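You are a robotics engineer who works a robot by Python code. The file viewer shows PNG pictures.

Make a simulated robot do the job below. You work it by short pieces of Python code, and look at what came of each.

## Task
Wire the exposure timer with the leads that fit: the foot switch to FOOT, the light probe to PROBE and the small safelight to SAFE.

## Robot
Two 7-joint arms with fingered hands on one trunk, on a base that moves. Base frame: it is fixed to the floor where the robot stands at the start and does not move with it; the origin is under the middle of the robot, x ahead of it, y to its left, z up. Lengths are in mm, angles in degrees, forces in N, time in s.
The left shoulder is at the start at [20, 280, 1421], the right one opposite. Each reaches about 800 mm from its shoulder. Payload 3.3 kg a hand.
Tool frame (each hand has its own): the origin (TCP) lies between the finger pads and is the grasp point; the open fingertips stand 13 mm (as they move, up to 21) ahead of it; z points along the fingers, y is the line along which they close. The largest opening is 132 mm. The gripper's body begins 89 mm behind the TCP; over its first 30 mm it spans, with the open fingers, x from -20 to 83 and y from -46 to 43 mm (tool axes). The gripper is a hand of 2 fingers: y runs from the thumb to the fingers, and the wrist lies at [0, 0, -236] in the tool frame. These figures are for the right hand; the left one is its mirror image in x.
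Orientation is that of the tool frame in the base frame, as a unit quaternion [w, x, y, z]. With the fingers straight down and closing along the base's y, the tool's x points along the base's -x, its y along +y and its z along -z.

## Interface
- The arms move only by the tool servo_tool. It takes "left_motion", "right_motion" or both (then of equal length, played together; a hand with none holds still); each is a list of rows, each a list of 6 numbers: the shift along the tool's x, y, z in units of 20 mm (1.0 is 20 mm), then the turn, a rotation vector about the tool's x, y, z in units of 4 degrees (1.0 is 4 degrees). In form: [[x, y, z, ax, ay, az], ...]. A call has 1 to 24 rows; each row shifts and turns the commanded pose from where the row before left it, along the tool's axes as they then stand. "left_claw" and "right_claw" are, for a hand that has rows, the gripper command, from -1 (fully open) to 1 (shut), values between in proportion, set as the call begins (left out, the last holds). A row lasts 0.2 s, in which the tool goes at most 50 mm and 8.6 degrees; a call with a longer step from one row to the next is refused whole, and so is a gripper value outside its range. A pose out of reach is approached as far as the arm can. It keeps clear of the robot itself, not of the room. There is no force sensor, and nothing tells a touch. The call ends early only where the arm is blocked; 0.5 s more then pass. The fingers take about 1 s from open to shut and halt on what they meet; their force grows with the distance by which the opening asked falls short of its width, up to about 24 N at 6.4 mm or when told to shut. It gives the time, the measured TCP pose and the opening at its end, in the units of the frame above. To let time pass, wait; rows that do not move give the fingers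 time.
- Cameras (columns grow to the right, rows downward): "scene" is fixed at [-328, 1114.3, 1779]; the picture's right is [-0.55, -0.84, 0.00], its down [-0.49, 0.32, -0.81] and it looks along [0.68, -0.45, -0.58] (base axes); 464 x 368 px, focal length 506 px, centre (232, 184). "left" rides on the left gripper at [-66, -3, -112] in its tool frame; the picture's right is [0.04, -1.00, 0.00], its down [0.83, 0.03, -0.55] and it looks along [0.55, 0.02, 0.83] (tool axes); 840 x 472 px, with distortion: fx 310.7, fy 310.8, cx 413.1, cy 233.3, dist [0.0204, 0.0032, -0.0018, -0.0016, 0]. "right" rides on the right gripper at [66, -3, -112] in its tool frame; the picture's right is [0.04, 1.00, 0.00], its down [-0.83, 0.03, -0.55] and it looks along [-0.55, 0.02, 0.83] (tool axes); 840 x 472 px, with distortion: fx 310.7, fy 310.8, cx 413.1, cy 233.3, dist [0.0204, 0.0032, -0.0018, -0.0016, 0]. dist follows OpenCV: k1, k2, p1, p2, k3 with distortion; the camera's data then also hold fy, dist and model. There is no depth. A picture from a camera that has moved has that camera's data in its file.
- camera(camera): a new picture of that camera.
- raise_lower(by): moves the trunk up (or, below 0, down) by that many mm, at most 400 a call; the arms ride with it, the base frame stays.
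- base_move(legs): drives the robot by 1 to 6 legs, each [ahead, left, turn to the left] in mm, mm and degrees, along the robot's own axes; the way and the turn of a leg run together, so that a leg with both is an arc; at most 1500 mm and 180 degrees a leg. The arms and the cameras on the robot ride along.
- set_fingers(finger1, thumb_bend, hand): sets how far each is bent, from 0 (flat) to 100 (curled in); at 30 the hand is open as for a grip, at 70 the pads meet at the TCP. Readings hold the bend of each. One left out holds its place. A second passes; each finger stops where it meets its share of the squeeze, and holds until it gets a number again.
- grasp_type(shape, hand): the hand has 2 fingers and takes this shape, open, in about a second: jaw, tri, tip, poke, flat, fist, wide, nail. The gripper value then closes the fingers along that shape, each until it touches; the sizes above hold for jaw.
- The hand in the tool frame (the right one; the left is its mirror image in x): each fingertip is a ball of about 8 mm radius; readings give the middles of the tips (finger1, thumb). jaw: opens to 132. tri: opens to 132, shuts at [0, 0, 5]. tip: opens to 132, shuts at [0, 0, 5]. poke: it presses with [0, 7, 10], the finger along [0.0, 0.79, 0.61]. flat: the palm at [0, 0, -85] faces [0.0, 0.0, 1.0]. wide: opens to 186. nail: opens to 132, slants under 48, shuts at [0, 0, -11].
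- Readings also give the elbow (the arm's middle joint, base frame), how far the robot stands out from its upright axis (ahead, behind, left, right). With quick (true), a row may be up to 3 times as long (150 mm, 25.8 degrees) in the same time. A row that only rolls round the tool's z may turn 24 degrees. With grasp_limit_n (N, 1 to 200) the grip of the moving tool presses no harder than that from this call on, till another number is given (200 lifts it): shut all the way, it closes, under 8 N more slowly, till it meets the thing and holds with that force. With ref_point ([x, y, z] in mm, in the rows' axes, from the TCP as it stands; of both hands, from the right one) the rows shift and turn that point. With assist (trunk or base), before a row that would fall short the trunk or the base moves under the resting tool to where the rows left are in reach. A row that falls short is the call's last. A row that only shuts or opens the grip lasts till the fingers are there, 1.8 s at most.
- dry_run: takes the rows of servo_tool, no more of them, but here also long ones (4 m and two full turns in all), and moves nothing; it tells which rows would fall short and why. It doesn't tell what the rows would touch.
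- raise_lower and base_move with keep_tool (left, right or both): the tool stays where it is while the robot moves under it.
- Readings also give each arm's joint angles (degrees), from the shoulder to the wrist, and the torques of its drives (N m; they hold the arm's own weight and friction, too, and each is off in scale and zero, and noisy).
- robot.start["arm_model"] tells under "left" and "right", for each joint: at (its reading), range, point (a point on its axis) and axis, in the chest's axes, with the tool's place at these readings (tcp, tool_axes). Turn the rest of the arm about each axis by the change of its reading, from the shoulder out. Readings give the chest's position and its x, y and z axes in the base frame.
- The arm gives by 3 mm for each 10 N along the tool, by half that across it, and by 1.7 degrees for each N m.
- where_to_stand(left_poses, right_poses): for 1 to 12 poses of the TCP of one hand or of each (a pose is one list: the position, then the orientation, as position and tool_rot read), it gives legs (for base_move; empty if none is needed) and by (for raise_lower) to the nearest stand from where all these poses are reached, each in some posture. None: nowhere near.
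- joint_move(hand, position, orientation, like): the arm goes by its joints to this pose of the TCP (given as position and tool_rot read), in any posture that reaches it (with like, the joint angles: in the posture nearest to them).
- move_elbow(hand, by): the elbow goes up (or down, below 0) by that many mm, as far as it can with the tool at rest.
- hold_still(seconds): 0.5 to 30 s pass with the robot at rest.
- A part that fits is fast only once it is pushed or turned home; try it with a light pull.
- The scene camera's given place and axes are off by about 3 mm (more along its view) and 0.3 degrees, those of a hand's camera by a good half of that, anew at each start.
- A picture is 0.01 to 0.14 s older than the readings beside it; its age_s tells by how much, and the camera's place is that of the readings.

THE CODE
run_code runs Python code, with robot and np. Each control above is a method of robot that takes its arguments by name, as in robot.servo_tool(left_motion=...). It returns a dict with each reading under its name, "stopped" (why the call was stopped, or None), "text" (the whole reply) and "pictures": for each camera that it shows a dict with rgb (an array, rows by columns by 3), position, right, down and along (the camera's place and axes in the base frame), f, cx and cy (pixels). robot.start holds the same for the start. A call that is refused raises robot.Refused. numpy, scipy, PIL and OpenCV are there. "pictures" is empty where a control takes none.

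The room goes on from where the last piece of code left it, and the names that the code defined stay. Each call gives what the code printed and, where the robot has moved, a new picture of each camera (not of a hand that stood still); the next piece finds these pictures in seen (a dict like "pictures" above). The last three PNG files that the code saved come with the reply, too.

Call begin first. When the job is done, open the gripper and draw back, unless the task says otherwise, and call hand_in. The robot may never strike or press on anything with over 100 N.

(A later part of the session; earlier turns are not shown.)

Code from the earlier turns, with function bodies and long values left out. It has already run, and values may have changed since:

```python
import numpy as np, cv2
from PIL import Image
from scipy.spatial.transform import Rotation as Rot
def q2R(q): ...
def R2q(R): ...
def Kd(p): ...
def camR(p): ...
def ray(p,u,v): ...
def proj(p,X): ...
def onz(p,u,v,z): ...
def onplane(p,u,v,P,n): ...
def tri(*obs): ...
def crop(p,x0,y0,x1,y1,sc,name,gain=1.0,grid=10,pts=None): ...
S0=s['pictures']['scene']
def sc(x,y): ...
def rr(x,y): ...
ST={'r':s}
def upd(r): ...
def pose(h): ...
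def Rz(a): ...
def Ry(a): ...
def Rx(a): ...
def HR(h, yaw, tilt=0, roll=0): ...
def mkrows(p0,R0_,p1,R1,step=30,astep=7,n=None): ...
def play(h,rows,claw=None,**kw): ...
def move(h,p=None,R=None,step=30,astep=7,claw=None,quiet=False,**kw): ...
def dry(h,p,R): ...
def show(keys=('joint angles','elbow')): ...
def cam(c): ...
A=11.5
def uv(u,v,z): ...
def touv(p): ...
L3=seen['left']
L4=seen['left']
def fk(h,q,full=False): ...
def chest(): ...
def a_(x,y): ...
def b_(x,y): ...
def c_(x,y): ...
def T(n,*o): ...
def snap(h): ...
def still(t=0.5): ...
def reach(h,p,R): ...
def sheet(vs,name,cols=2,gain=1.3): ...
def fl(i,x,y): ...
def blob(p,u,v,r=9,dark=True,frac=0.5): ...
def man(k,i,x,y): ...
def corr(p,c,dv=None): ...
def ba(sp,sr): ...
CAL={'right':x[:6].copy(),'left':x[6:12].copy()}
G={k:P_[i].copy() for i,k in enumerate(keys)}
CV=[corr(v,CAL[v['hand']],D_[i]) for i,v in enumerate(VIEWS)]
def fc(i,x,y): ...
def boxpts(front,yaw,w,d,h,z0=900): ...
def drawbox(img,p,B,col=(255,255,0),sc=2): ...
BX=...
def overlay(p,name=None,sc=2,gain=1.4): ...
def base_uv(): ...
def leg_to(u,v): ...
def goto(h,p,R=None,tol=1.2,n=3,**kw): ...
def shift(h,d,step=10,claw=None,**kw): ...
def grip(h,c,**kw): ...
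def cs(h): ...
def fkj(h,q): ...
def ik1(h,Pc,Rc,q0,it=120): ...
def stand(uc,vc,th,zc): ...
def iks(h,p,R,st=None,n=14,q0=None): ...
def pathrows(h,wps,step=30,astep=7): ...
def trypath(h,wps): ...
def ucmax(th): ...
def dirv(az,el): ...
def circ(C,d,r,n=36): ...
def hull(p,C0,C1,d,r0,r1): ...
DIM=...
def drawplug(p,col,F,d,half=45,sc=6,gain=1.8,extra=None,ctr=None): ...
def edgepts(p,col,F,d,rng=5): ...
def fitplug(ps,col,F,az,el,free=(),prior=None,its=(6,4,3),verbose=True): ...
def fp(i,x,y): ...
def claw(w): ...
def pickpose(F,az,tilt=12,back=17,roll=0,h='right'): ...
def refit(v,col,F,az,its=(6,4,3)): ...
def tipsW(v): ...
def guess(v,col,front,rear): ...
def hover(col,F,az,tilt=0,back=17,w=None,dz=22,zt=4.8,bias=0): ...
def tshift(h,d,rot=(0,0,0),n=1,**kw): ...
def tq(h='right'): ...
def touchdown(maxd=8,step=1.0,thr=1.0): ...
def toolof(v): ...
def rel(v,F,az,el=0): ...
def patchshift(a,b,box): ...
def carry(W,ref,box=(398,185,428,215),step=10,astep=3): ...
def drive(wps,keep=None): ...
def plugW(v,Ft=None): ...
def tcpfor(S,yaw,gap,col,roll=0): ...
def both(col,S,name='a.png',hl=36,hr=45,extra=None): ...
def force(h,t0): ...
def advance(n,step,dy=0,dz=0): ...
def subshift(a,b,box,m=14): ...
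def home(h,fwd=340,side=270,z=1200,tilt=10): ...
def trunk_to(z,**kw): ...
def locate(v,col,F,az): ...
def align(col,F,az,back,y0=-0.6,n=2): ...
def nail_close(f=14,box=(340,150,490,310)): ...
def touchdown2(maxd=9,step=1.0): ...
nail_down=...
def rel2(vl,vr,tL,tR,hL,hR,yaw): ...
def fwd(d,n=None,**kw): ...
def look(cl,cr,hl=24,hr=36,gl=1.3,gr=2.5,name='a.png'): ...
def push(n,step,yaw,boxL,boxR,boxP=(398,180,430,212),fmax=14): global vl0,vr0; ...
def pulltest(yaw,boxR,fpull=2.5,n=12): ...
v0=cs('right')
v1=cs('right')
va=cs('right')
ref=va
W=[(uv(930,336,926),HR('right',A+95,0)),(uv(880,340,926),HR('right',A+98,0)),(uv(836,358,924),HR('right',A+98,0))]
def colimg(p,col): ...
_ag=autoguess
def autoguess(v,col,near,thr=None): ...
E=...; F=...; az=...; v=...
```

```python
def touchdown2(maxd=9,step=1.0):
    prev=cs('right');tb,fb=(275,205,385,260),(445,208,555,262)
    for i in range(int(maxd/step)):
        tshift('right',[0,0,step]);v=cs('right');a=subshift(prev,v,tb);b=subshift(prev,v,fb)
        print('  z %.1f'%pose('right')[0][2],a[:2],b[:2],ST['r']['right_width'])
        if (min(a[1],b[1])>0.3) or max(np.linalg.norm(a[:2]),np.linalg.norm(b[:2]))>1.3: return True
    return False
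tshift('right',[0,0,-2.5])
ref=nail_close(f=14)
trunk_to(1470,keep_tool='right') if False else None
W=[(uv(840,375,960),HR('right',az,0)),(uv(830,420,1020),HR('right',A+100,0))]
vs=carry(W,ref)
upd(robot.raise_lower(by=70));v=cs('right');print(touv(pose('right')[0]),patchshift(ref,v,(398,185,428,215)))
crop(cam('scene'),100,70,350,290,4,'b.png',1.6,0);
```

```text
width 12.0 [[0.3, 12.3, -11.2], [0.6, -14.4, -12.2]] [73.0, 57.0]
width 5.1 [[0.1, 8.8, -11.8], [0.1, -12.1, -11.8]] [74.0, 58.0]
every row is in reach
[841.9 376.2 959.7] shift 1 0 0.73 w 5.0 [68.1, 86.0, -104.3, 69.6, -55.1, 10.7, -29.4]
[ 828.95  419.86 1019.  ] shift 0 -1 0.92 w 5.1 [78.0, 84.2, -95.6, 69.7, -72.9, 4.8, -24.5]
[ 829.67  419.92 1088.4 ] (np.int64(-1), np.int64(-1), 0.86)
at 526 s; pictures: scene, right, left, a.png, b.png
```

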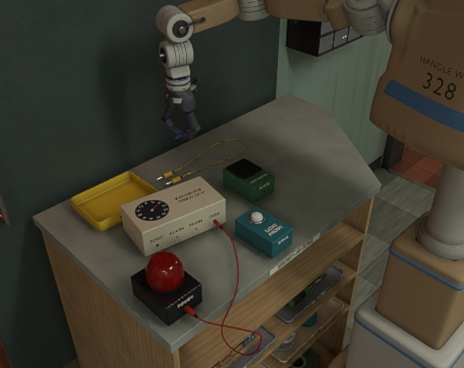

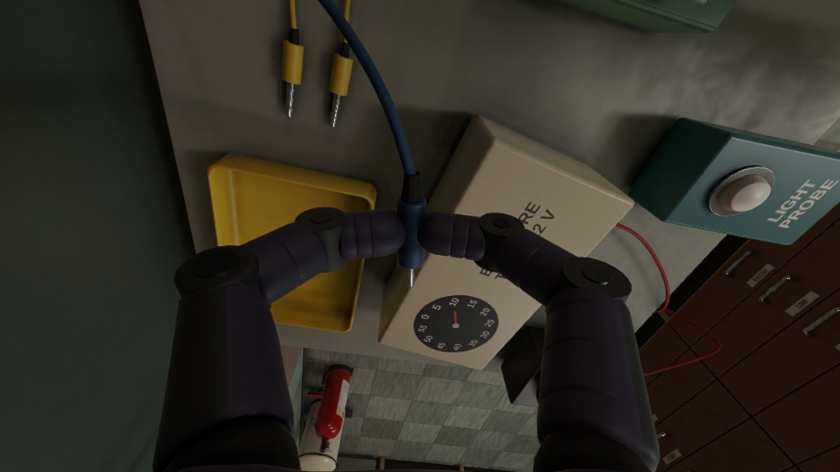

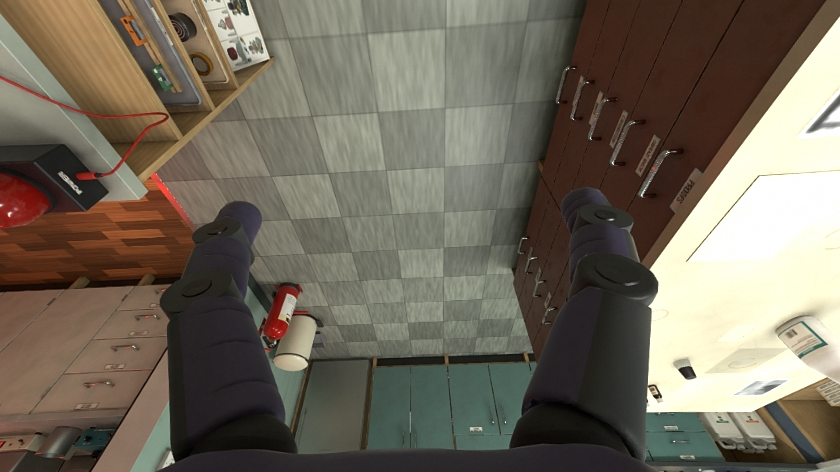

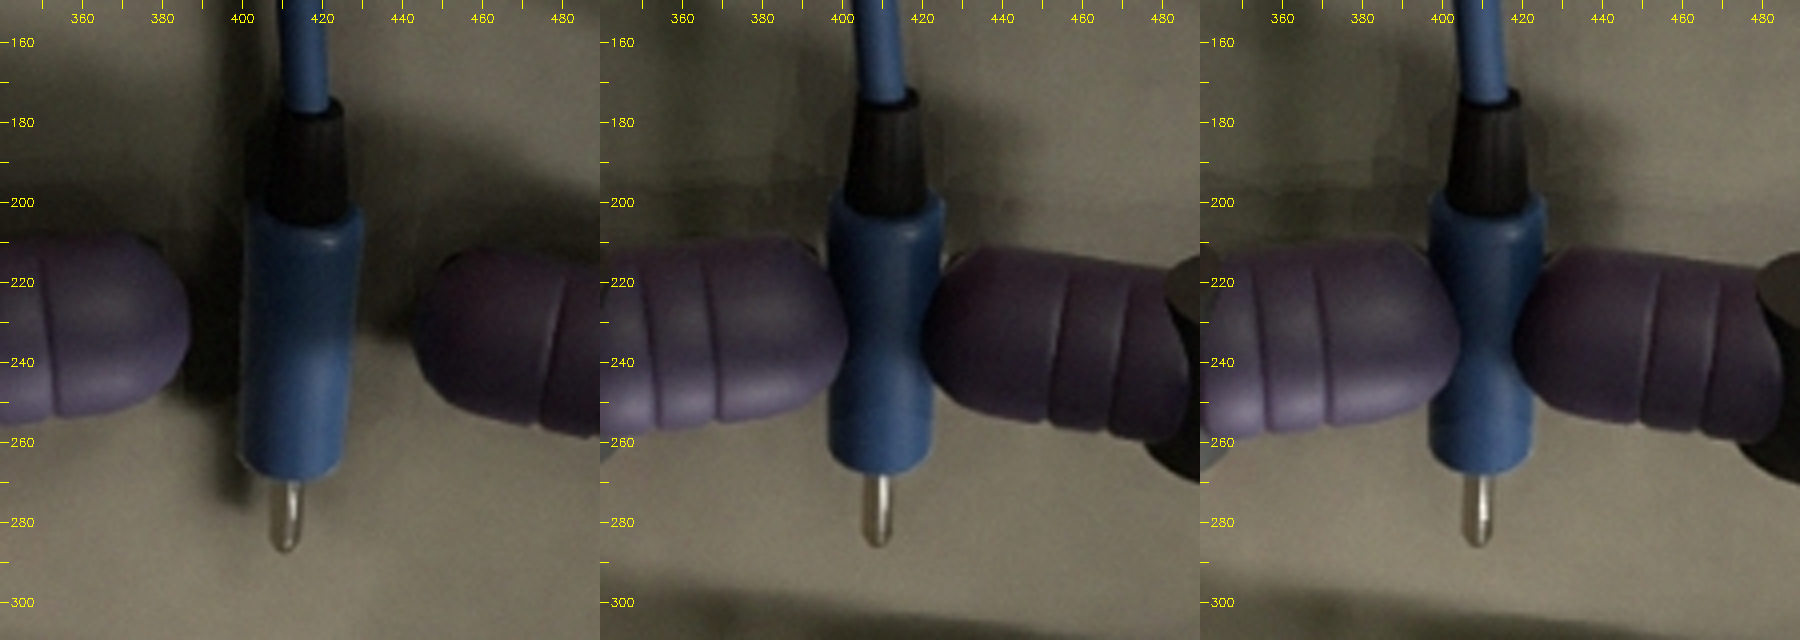

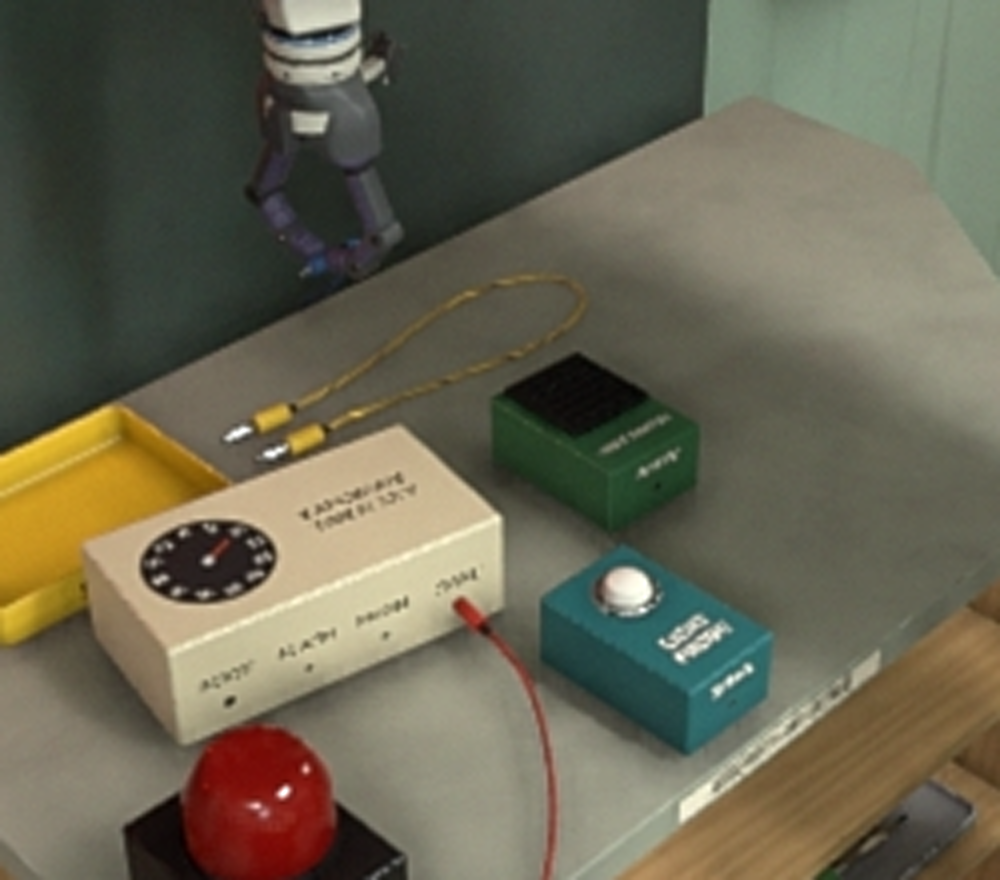

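```python
sc_=np.mean([cam('scene')['rgb'].astype(float) for i in range(6)],0)
c=sc_[90:200,140:280];c=np.clip((c-15)*3.5,0,255).astype(np.uint8)
Image.fromarray(c).resize((1400,1100),Image.BICUBIC).save('a.png')
crop(v,0,0,440,300,3,'b.png',3,20);
print(touv(onz(v,150,50,900)),touv(onz(v,190,240,900)))
```

```text
[1050.86  421.21  900.  ] [1052.97  614.01  900.  ]
at 528 s; pictures: a.png, b.png
```

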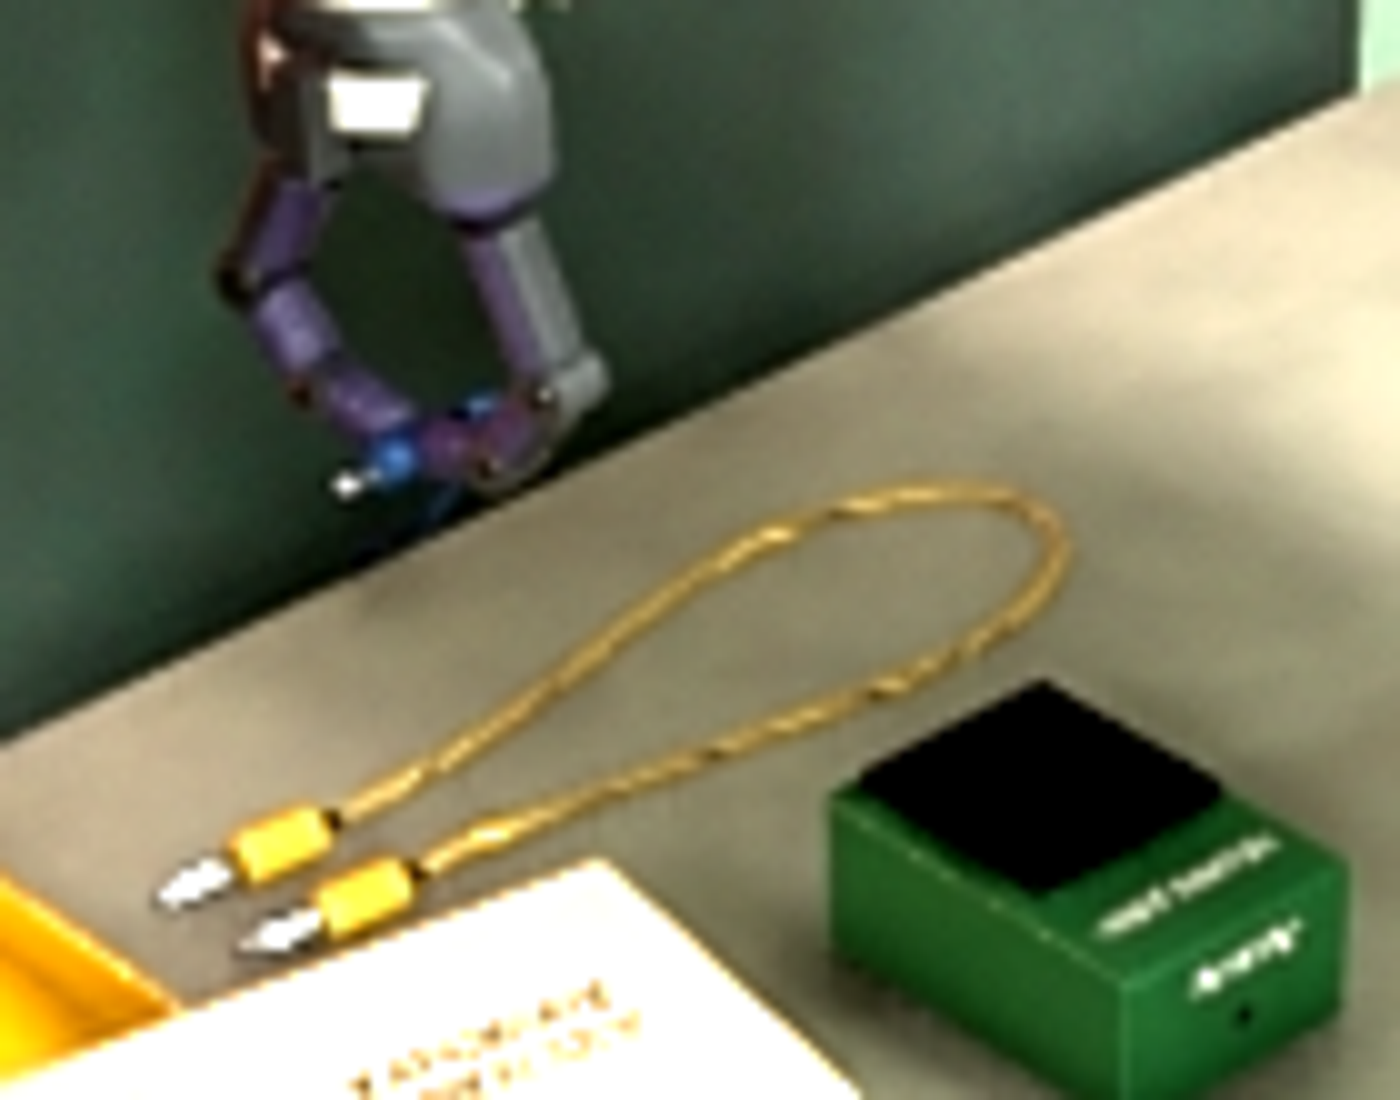

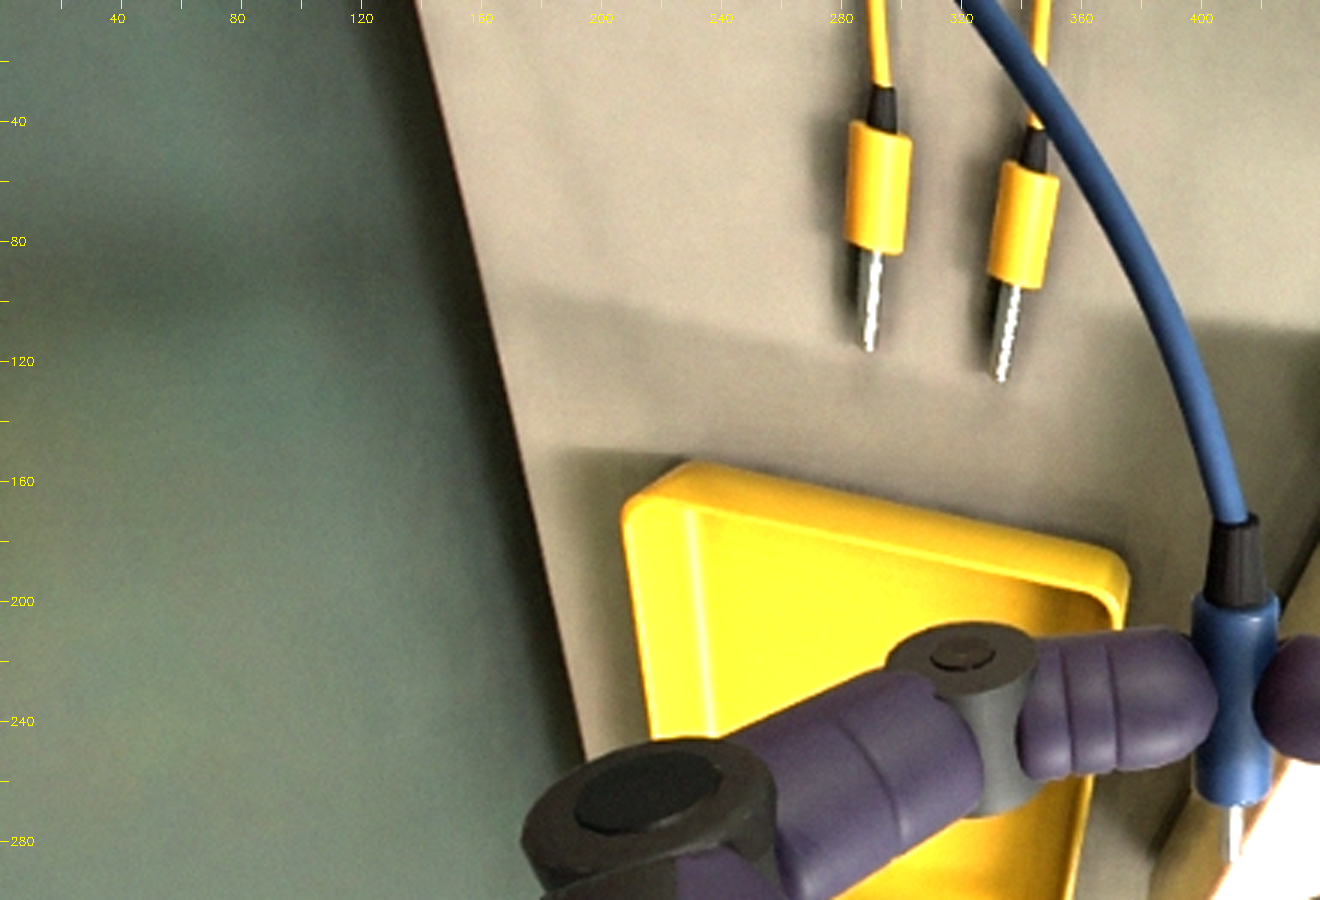

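```python
crop(L3,380,80,560,300,5,'a.png',1.8,10)
crop(L4,380,90,560,360,4,'b.png',1.8,10)
print(touv(onz(S0,140+410/10,90+545/10,900)))
```

```text
[1051.46  253.04  900.  ]
at 528 s; pictures: a.png, b.png
```

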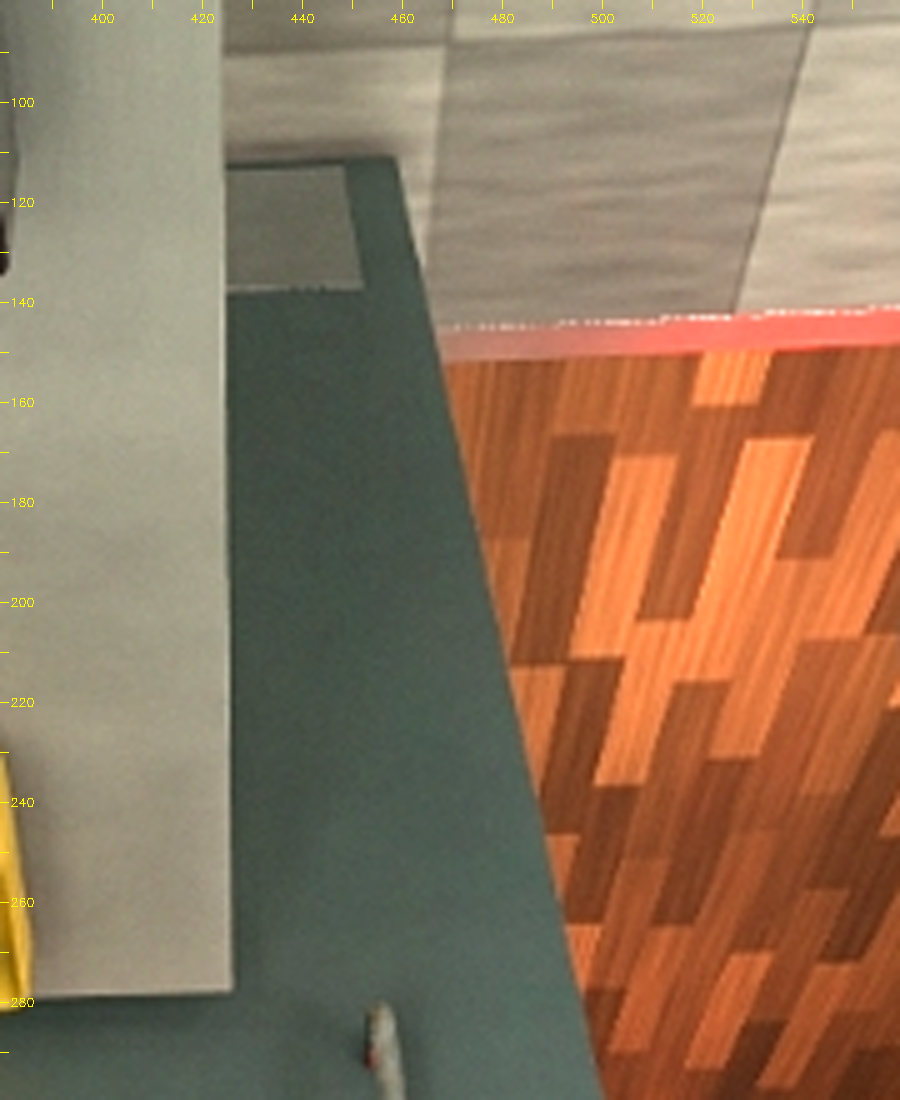

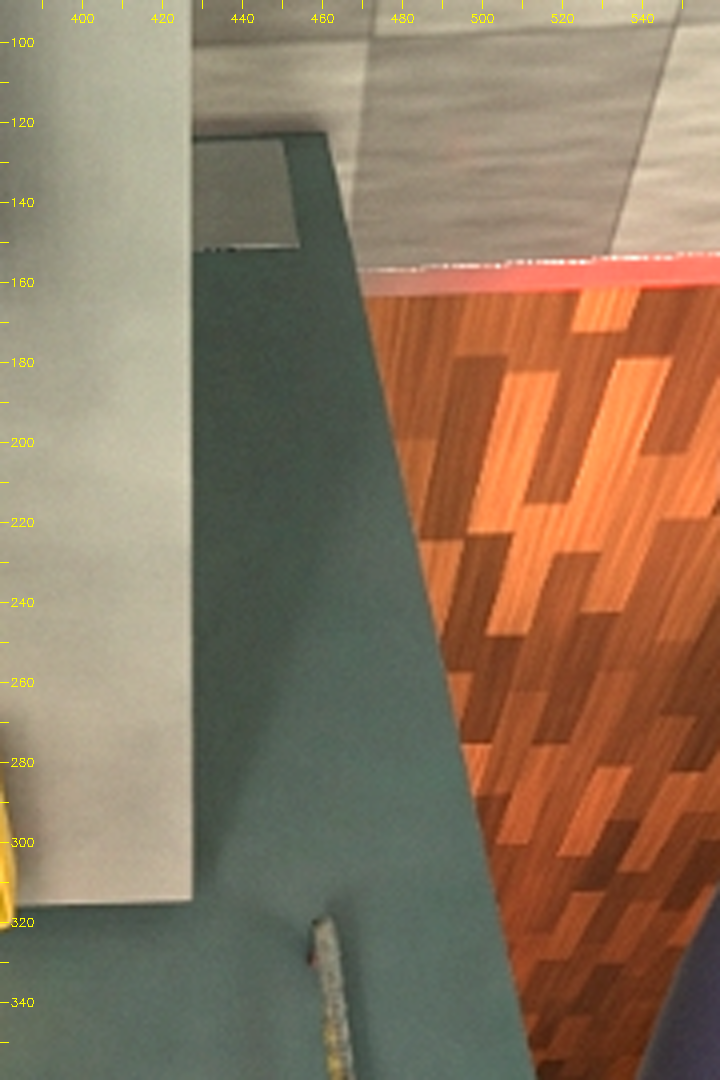

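```python
c3=corr(L3,CAL['left']);c4=corr(L4,CAL['left'])
for z in(0,10): print(touv(onz(c3,458.5,110.7,z)),touv(onz(c4,461,122.3,z)))
print(touv(onz(c3,426,277.7,900)),touv(onz(c4,427.3,314.3,900)))
T('kick corner',(c3,452.3,137.3),(c4,454.3,151.2))
T('handle foot',(c3,453,290),(c4,457,328),(CV[4],839-345,471-(1158-944)),(CV[9],839-158,471-141))
```

```text
[1090.36  966.08    0.  ] [1091.06  964.45    0.  ]
[1085.13  964.62   10.  ] [1085.38  962.87   10.  ]
[1047.16  786.93  900.  ] [1044.96  785.62  900.  ]
kick corner xyz [ 905.18 1124.91  177.35] uv [1111.28  921.86  177.35] [1.43 1.43]
handle foot xyz [ 876.3  1047.76  922.39] uv [1067.6   852.02  922.39] [1.97 1.3  3.82 1.42]
at 528 s; pictures: none, as the robot has not moved
```

```python
print('parts cabinet',touv(onplane(S0,290,48,uv(1150,0,0),uv(1,0,0))),touv(onplane(S0,322,55,uv(1000,0,0),uv(1,0,0))))
def simpath(h,W,n=5):
    q=np.array(ST['r'][h+'_joint angles']);p,R=pose(h)
    for p1,R1_ in W:
        rv=Rot.from_matrix(R.T@R1_).as_rotvec()
        for t in np.linspace(0,1,n+1)[1:]:
            q,mg,el,e=iks(h,p+(p1-p)*t,R@Rot.from_rotvec(rv*t).as_matrix(),q0=q)[0]
        print(q.round(),round(mg),el.round(),round(e,1));p,R=p1,R1_
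for Wc in ([(uv(870,400,1160),HR('right',A+70,25)),(uv(940,380,1300),HR('right',A+45,50)),(uv(990,350,1450),HR('right',A+30,70)),(uv(1000,340,1630),HR('right',A+25,85))],
          [(uv(870,440,1160),HR('right',A+85,30)),(uv(920,460,1300),HR('right',A+65,55)),(uv(970,430,1450),HR('right',A+50,75)),(uv(990,400,1630),HR('right',A+40,85))]):
    trypath('right',Wc);simpath('right',Wc)
```

```text
parts cabinet [1150.   -419.71 1029.1 ] [1000.   -433.6  1037.08]
every row is in reach
[ 36. 115. -75.  99. -27.   8.  16.] 32 [ 734.  135. 1549.] 0.0
[ 83. 129. -80. 111. -47. -16.  22.] 18 [ 701.   27. 1489.] 0.0
[ 91. 129. -63. 113. -58. -33.  26.] 18 [ 699.   23. 1474.] 0.0
[ 71. 126. -30. 103. -62. -34.  28.] 21 [ 700.   43. 1542.] 0.0
every row is in reach
[ 36. 110. -75.  90. -21.  18.   2.] 37 [ 742.  150. 1530.] 0.0
[ 62. 124. -82. 103. -17.   1.  13.] 23 [ 716.   67. 1532.] 0.0
[108. 126. -75. 107. -47. -19.   3.] 21 [ 710.   45. 1427.] 0.0
[ 77. 121. -32.  97. -56. -22.  15.] 26 [ 716.   62. 1519.] 0.0
at 528 s; pictures: scene
```

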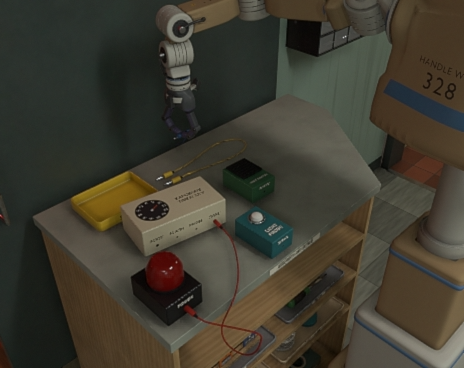

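```python
def subdiv(W,h='right',step=40,astep=12):
    p,R=pose(h);out=[]
    for p1,R1_ in W:
        rv=Rot.from_matrix(R.T@R1_).as_rotvec();n=int(max(1,np.ceil(np.linalg.norm(p1-p)/step),np.ceil(np.degrees(np.linalg.norm(rv))/astep)))
        out+=[(p+(p1-p)*t,R@Rot.from_rotvec(rv*t).as_matrix()) for t in np.linspace(0,1,n+1)[1:]];p,R=p1,R1_
    return out
def carry2(W,ref,box=(400,186,424,214),step=40,lim=3,sub=8):
    if not trypath('right',W): return False
    for w in subdiv(W,step=step):
        r=move('right',*w,step=sub,astep=3,quiet=True);v=cs('right');ps=patchshift(ref,v,box)
        print(touv(pose('right')[0]).round(),'shift',int(ps[0]),int(ps[1]),ps[2],'w',r['right_width'],np.round(r['right_joint angles']))
        if max(abs(ps[0]),abs(ps[1]))>lim or r.get('stopped') or r['right_width']<2: return False
    return True
def scene(box=(100,0,380,290),sc=4,g=2.2,name='b.png',n=3):
    im=np.mean([cam('scene')['rgb'].astype(float) for i in range(n)],0);x0,y0,x1,y1=box
    c=np.clip(255*((im[y0:y1,x0:x1]/255*g)**0.9),0,255).astype(np.uint8);Image.fromarray(c).resize(((x1-x0)*sc,(y1-y0)*sc),Image.BICUBIC).save(name)
ref=cs('right');refB=ref
ok=carry2([(uv(870,440,1160),HR('right',A+85,30)),(uv(920,450,1270),HR('right',A+68,52))],ref)
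scene()
```

```text
every row is in reach
[ 844.  426. 1113.] shift 0 -1 0.95 w 5.0 [ 48.  95. -67.  79. -62.   9. -19.]
[ 858.  434. 1136.] shift 0 -1 0.7 w 4.5 [ 49. 103. -74.  85. -46.  14. -11.]
[ 868.  439. 1160.] shift 0 0 0.54 w 4.5 [ 52. 109. -82.  89. -31.  16.  -4.]
[ 884.  442. 1189.] shift 1 -1 0.73 w 4.5 [ 55. 113. -85.  92. -25.  14.  -0.]
[ 893.  446. 1216.] shift 12 -1 0.56 w 4.5 [ 58. 117. -86.  95. -21.  12.   3.]
at 534 s; pictures: scene, right, b.png
```

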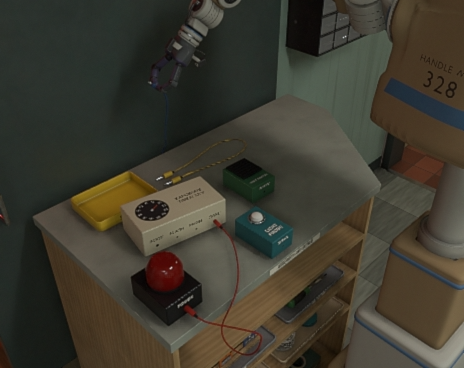

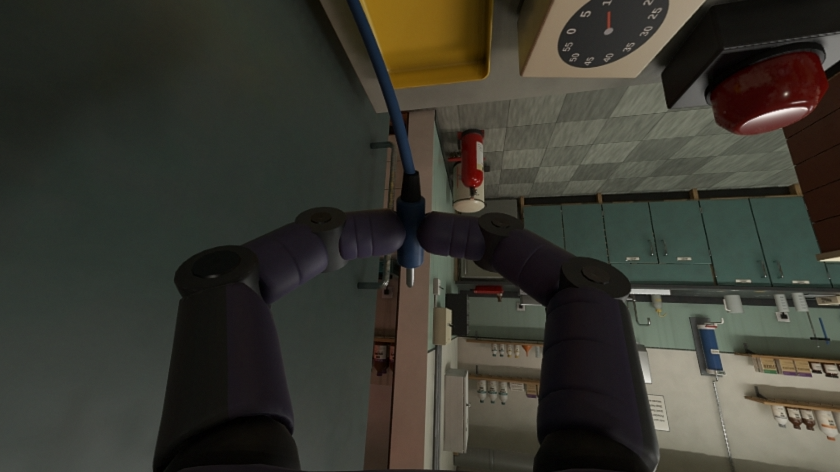

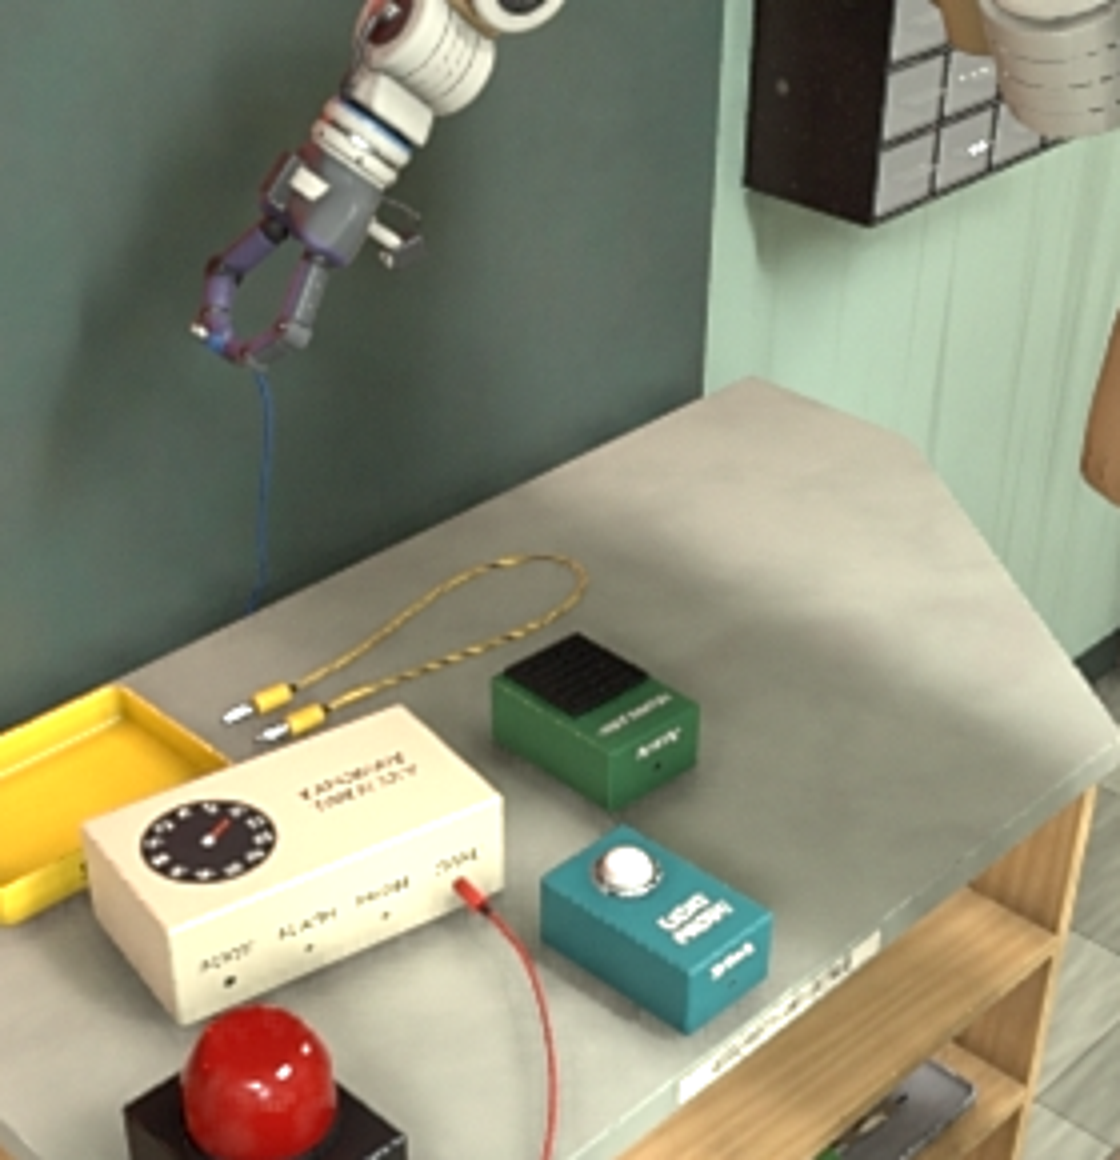

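```python
def carry2(W,ref=None,box=(396,168,428,212),step=35,lim=2,sub=8):
    if not trypath('right',W): return False
    prev=cs('right');tot=np.zeros(2)
    for w in subdiv(W,step=step):
        r=move('right',*w,step=sub,astep=3,quiet=True);v=cs('right');ps=patchshift(prev,v,box);p2=patchshift(prev,v,(398,250,424,292));prev=v
        print(touv(pose('right')[0]).round(),'rear',int(ps[0]),int(ps[1]),ps[2],'tip',int(p2[0]),int(p2[1]),p2[2],'w',r['right_width'],np.round(r['right_joint angles']))
        if (max(abs(ps[0]),abs(ps[1]))>lim and max(abs(p2[0]),abs(p2[1]))>lim) or r.get('stopped') or r['right_width']<2: return False
    return True
ok=carry2([(uv(940,420,1320),HR('right',A+62,60)),(uv(995,380,1430),HR('right',A+48,75))])
scene(n=2)
```

```text
every row is in reach
[ 906.  439. 1241.] rear 0 0 0.91 tip 0 -1 0.78 w 4.5 [ 60. 121. -88.  97. -18.  10.   4.]
[ 916.  434. 1265.] rear 0 0 0.87 tip 0 0 0.82 w 4.5 [ 64. 124. -89. 100. -14.   7.   6.]
[ 927.  426. 1295.] rear 0 0 0.93 tip 0 0 0.96 w 4.5 [ 65. 128. -89. 102. -13.   6.   8.]
[ 942.  421. 1322.] rear 0 0 1.0 tip 0 0 0.98 w 4.5 [ 68. 130. -89. 103. -11.   3.  10.]
[ 953.  410. 1348.] rear 0 0 1.0 tip 0 0 0.97 w 4.5 [ 69. 133. -88. 105. -10.   1.  11.]
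[ 968.  400. 1373.] rear 0 0 0.99 tip 0 0 0.95 w 4.5 [ 70. 135. -87. 105.  -8.  -1.  11.]
[ 981.  390. 1402.] rear 0 0 1.0 tip 0 -1 0.93 w 4.5 [ 71. 136. -85. 105.  -8.  -4.  13.]
[ 995.  379. 1430.] rear 0 0 1.0 tip -1 -1 0.75 w 4.5 [ 71. 138. -82. 105.  -8.  -7.  14.]
at 545 s; pictures: scene, right, b.png
```

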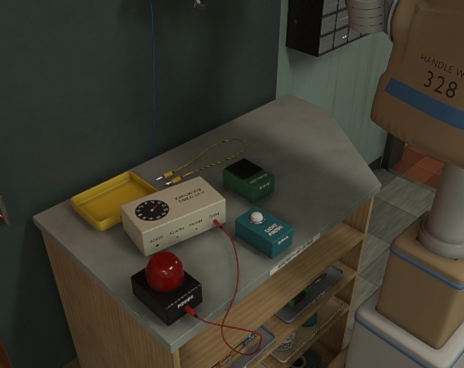

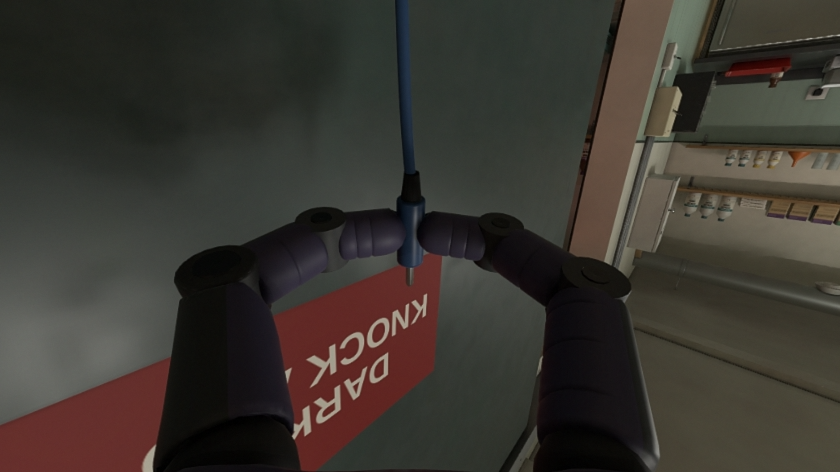

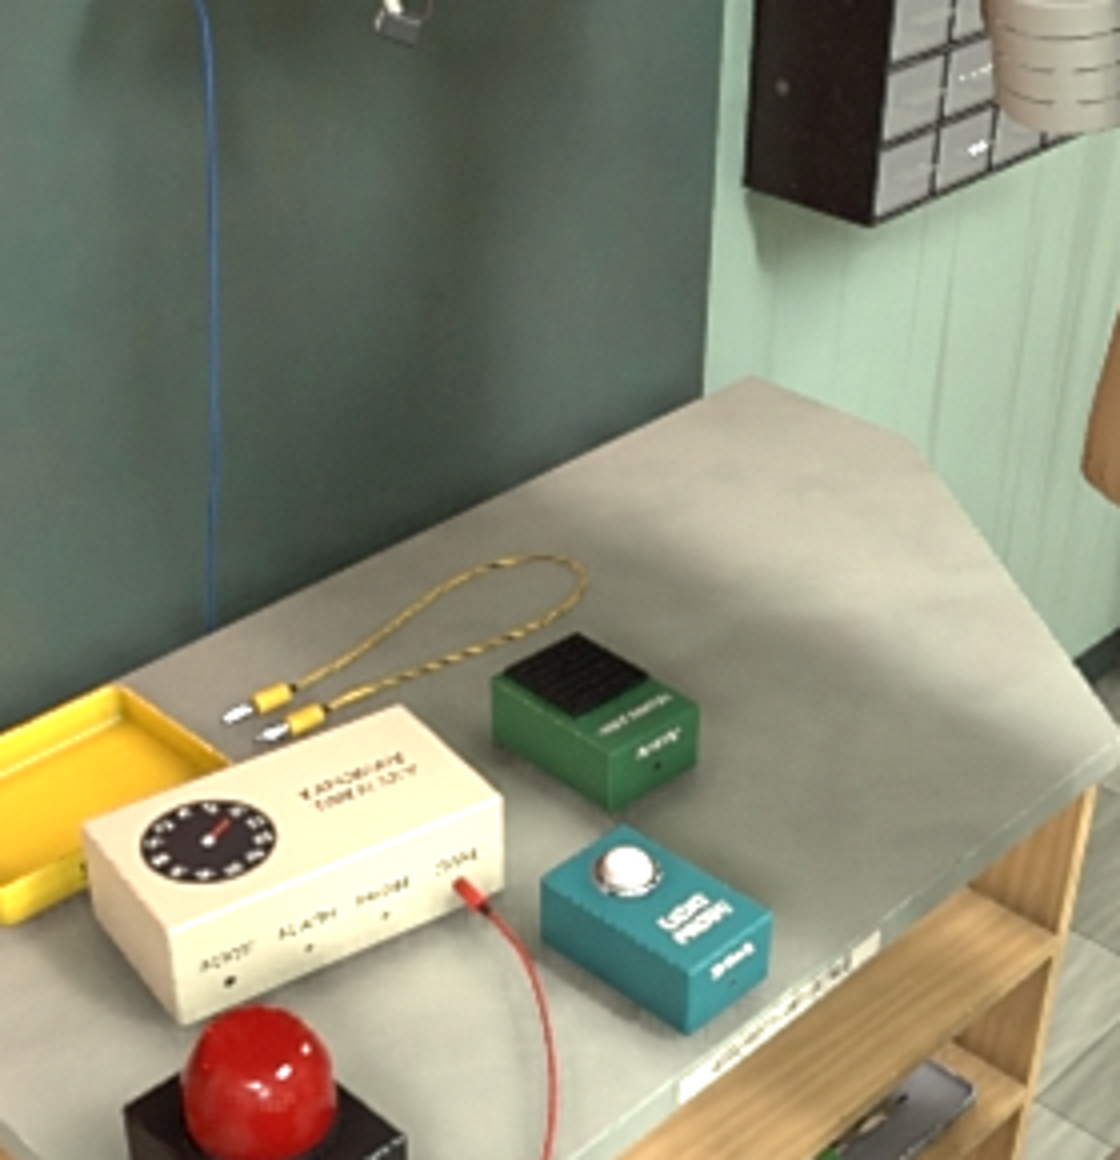

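```python
carry2([(uv(1010,405,1460),HR('right',A+48,80))])
T0=tq();prev=cs('right')
R=HR('right',A+48,82)
for z in np.arange(1475,1660,15):
    r=move('right',uv(1012,410,z),R,step=5,quiet=True);v=cs('right');ps=patchshift(prev,v,(396,168,428,212));prev=v
    f=force('right',T0);T0=tq()
    print(z,f.round(1),int(ps[0]),int(ps[1]),r['right_width'],np.round(r['right_joint angles']))
    if f[2]<-4 or max(abs(ps[0]),abs(ps[1]))>1 or r.get('stopped'): break
scene(n=2)
```

```text
every row is in reach
[1001.  392. 1445.] rear 0 0 1.0 tip -1 -3 0.77 w 4.5 [ 71. 136. -82. 103.  -7.  -8.  14.]
[1010.  404. 1457.] rear 0 0 1.0 tip -1 -9 0.69 w 4.5 [ 71. 133. -80. 100.  -6.  -8.  13.]
1475 [0.6 0.8 0. ] 0 0 4.5 [ 72. 132. -78. 100.  -5.  -9.  13.]
1490 [ 0.3  1.2 -0.2] 0 0 4.5 [ 70. 133. -75. 100.  -7.  -8.  14.]
1505 [-0.4  0.1  0.2] 0 0 4.5 [ 68. 133. -71.  99. -10.  -6.  16.]
1520 [ 1.   1.5 -0.4] 0 0 4.5 [ 66. 133. -68.  98. -12.  -6.  17.]
1535 [ 0.6  1.4 -0.2] 0 0 4.5 [ 65. 134. -65.  97. -14.  -4.  18.]
1550 [1.2 1.2 0.2] 0 -1 4.5 [ 63. 134. -62.  96. -16.  -3.  20.]
1565 [-1.3 -0.9  0.2] 0 0 4.5 [ 61. 134. -58.  94. -18.  -2.  21.]
1580 [-0.5 -0.7 -0.3] 0 0 4.5 [ 60. 134. -56.  93. -19.  -0.  21.]
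1595 [ 1.2  2.9 -0.1] 0 0 4.5 [ 57. 135. -52.  91. -21.   1.  23.]
1610 [-0.9 -1.1  0.2] 0 0 4.5 [ 55. 135. -49.  89. -22.   2.  24.]
1625 [ 0.5  0.7 -0. ] 0 0 4.5 [ 52. 135. -46.  87. -24.   4.  24.]
1640 [ 1.7  3.2 -0.3] 0 0 4.5 [ 50. 135. -44.  84. -25.   7.  25.]
1655 [-0.4 -0.2  0.4] 0 0 4.5 [ 47. 136. -41.  82. -26.   8.  26.]
at 562 s; pictures: scene, right, b.png
```

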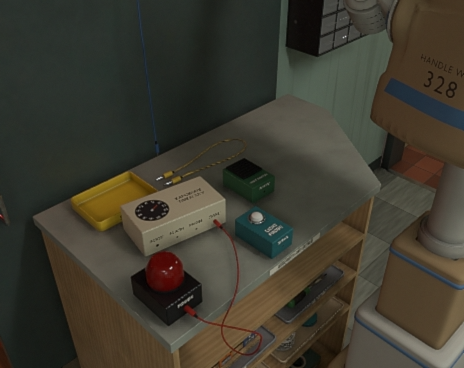

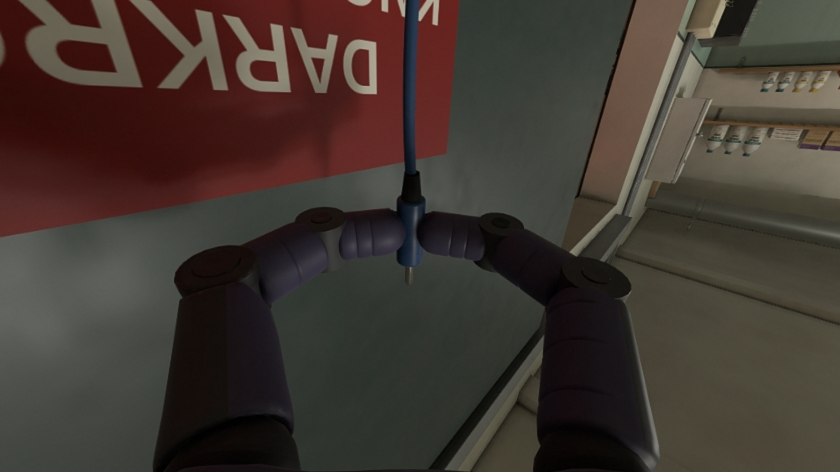

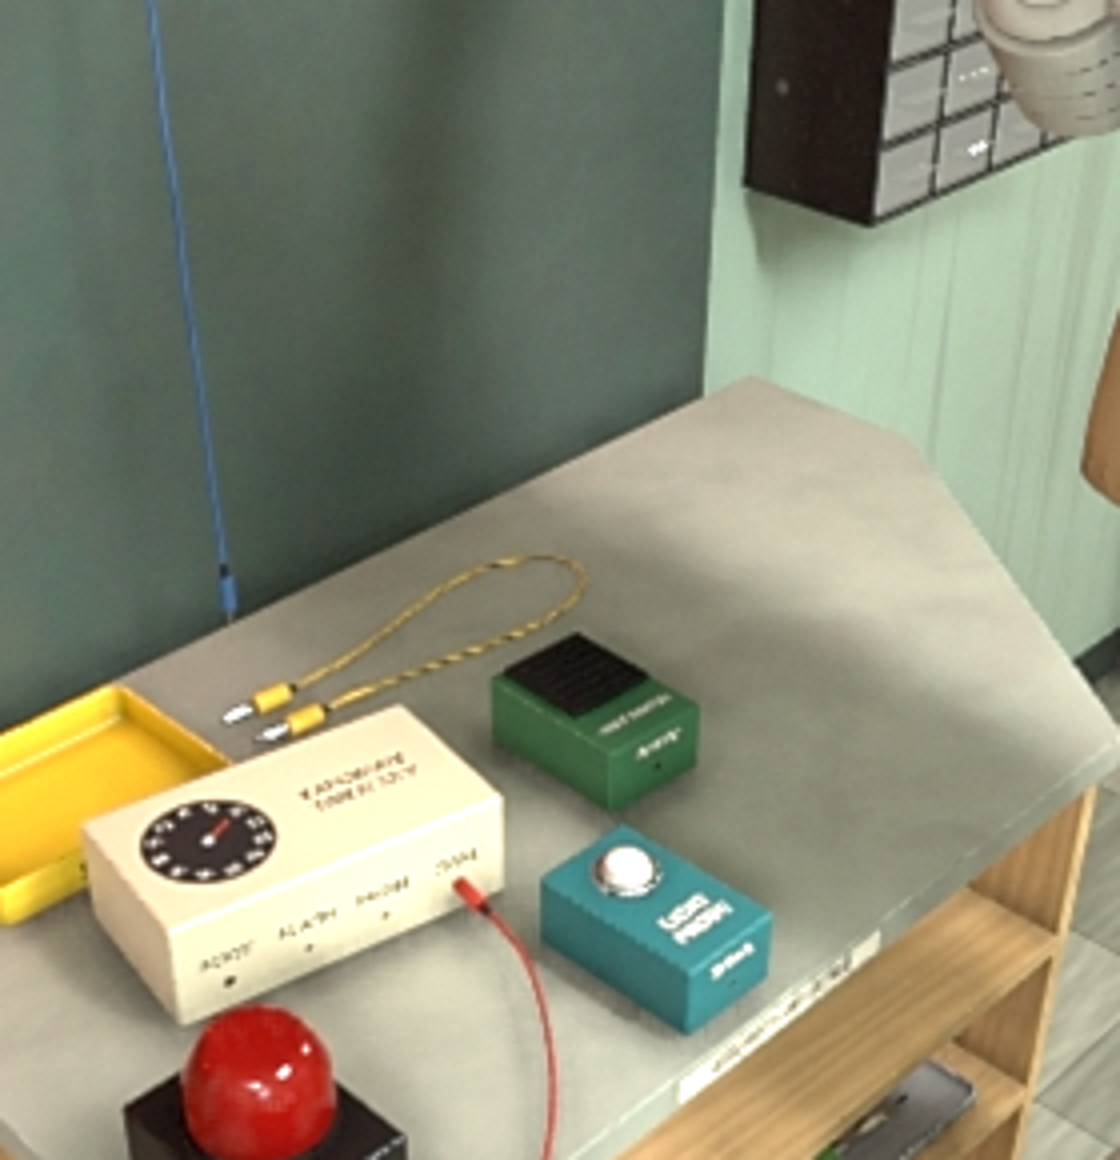

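```python
import inspect
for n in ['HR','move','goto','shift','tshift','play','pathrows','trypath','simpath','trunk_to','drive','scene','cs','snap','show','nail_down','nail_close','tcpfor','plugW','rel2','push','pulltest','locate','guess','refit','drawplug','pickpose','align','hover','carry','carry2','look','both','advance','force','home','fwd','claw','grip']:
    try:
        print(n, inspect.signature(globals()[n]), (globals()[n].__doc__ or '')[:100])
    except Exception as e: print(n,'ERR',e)
show()
```

```text
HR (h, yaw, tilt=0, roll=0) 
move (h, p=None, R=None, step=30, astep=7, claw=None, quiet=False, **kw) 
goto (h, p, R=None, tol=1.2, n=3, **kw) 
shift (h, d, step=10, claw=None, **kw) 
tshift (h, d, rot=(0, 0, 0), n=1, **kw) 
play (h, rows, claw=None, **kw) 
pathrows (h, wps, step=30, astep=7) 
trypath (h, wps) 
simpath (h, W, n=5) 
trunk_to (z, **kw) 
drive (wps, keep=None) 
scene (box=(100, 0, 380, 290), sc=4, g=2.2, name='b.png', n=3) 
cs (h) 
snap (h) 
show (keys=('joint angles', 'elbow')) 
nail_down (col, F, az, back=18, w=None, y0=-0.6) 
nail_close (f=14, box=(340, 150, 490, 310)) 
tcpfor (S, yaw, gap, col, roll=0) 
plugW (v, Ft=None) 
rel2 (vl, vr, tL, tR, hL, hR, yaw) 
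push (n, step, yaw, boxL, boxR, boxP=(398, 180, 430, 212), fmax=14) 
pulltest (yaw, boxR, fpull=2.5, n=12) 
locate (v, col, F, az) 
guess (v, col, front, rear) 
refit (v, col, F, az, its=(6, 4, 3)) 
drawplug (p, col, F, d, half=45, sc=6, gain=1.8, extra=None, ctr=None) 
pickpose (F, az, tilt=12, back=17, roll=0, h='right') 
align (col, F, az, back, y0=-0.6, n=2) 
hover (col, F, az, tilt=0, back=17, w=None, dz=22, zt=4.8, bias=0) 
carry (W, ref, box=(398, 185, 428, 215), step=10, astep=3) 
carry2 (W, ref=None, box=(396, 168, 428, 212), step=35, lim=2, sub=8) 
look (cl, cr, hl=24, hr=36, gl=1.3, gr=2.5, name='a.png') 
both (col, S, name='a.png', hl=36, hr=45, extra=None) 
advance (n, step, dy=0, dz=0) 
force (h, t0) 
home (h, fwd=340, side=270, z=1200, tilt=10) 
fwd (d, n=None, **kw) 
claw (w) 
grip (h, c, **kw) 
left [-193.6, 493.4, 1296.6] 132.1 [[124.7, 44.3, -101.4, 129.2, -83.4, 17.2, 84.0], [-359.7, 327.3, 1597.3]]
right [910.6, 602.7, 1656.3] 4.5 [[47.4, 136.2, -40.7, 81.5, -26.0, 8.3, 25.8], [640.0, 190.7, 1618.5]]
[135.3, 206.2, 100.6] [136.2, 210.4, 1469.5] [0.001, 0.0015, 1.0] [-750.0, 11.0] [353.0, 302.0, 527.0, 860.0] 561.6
at 562 s; pictures: none, as the robot has not moved
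```

```python
print(DIM,G,BX)
scene((0,0,464,368),3)
```

```text
{'red': {'rb': 5.75, 'Lb': 28, 'rp': 2.75, 'Lp': 9.5, 'Lr': 10}, 'yel': {'rb': 8.0, 'Lb': 28, 'rp': 3.17, 'Lp': 30.5, 'Lr': 10}, 'blue': {'rb': 5.2, 'Lb': 27.5, 'rp': 1.75, 'Lp': 14.5, 'Lr': 10}} {'FOOT': array([547.06, 755.02, 928.33]), 'FLASH': array([547.77, 699.25, 928.25]), 'PROBE': array([548.46, 643.52, 928.3 ]), 'SAFE': array([549.16, 587.68, 928.3 ]), 'REMOTE': array([582.67, 402.26, 928.25]), 'SIGNAL': array([374.59, 530.75, 927.61]), 'POWER': array([341.31, 758.57, 928.32]), 'dial': array([612.53, 731.8 , 985.71])} {'probe': [array([375.69, 495.26, 927.61]), 11.5, 78, 130, 55], 'safe': [array([334.33, 792.86, 928.32]), 11.5, 92, 130, 62], 'foot': [array([582.67, 402.26, 928.25]), 11.5, 90, 130, 55], 'timer': [array([548.11, 671.39, 928.27]), 0.72, 238, 132, 84]}
at 565 s; pictures: b.png
```

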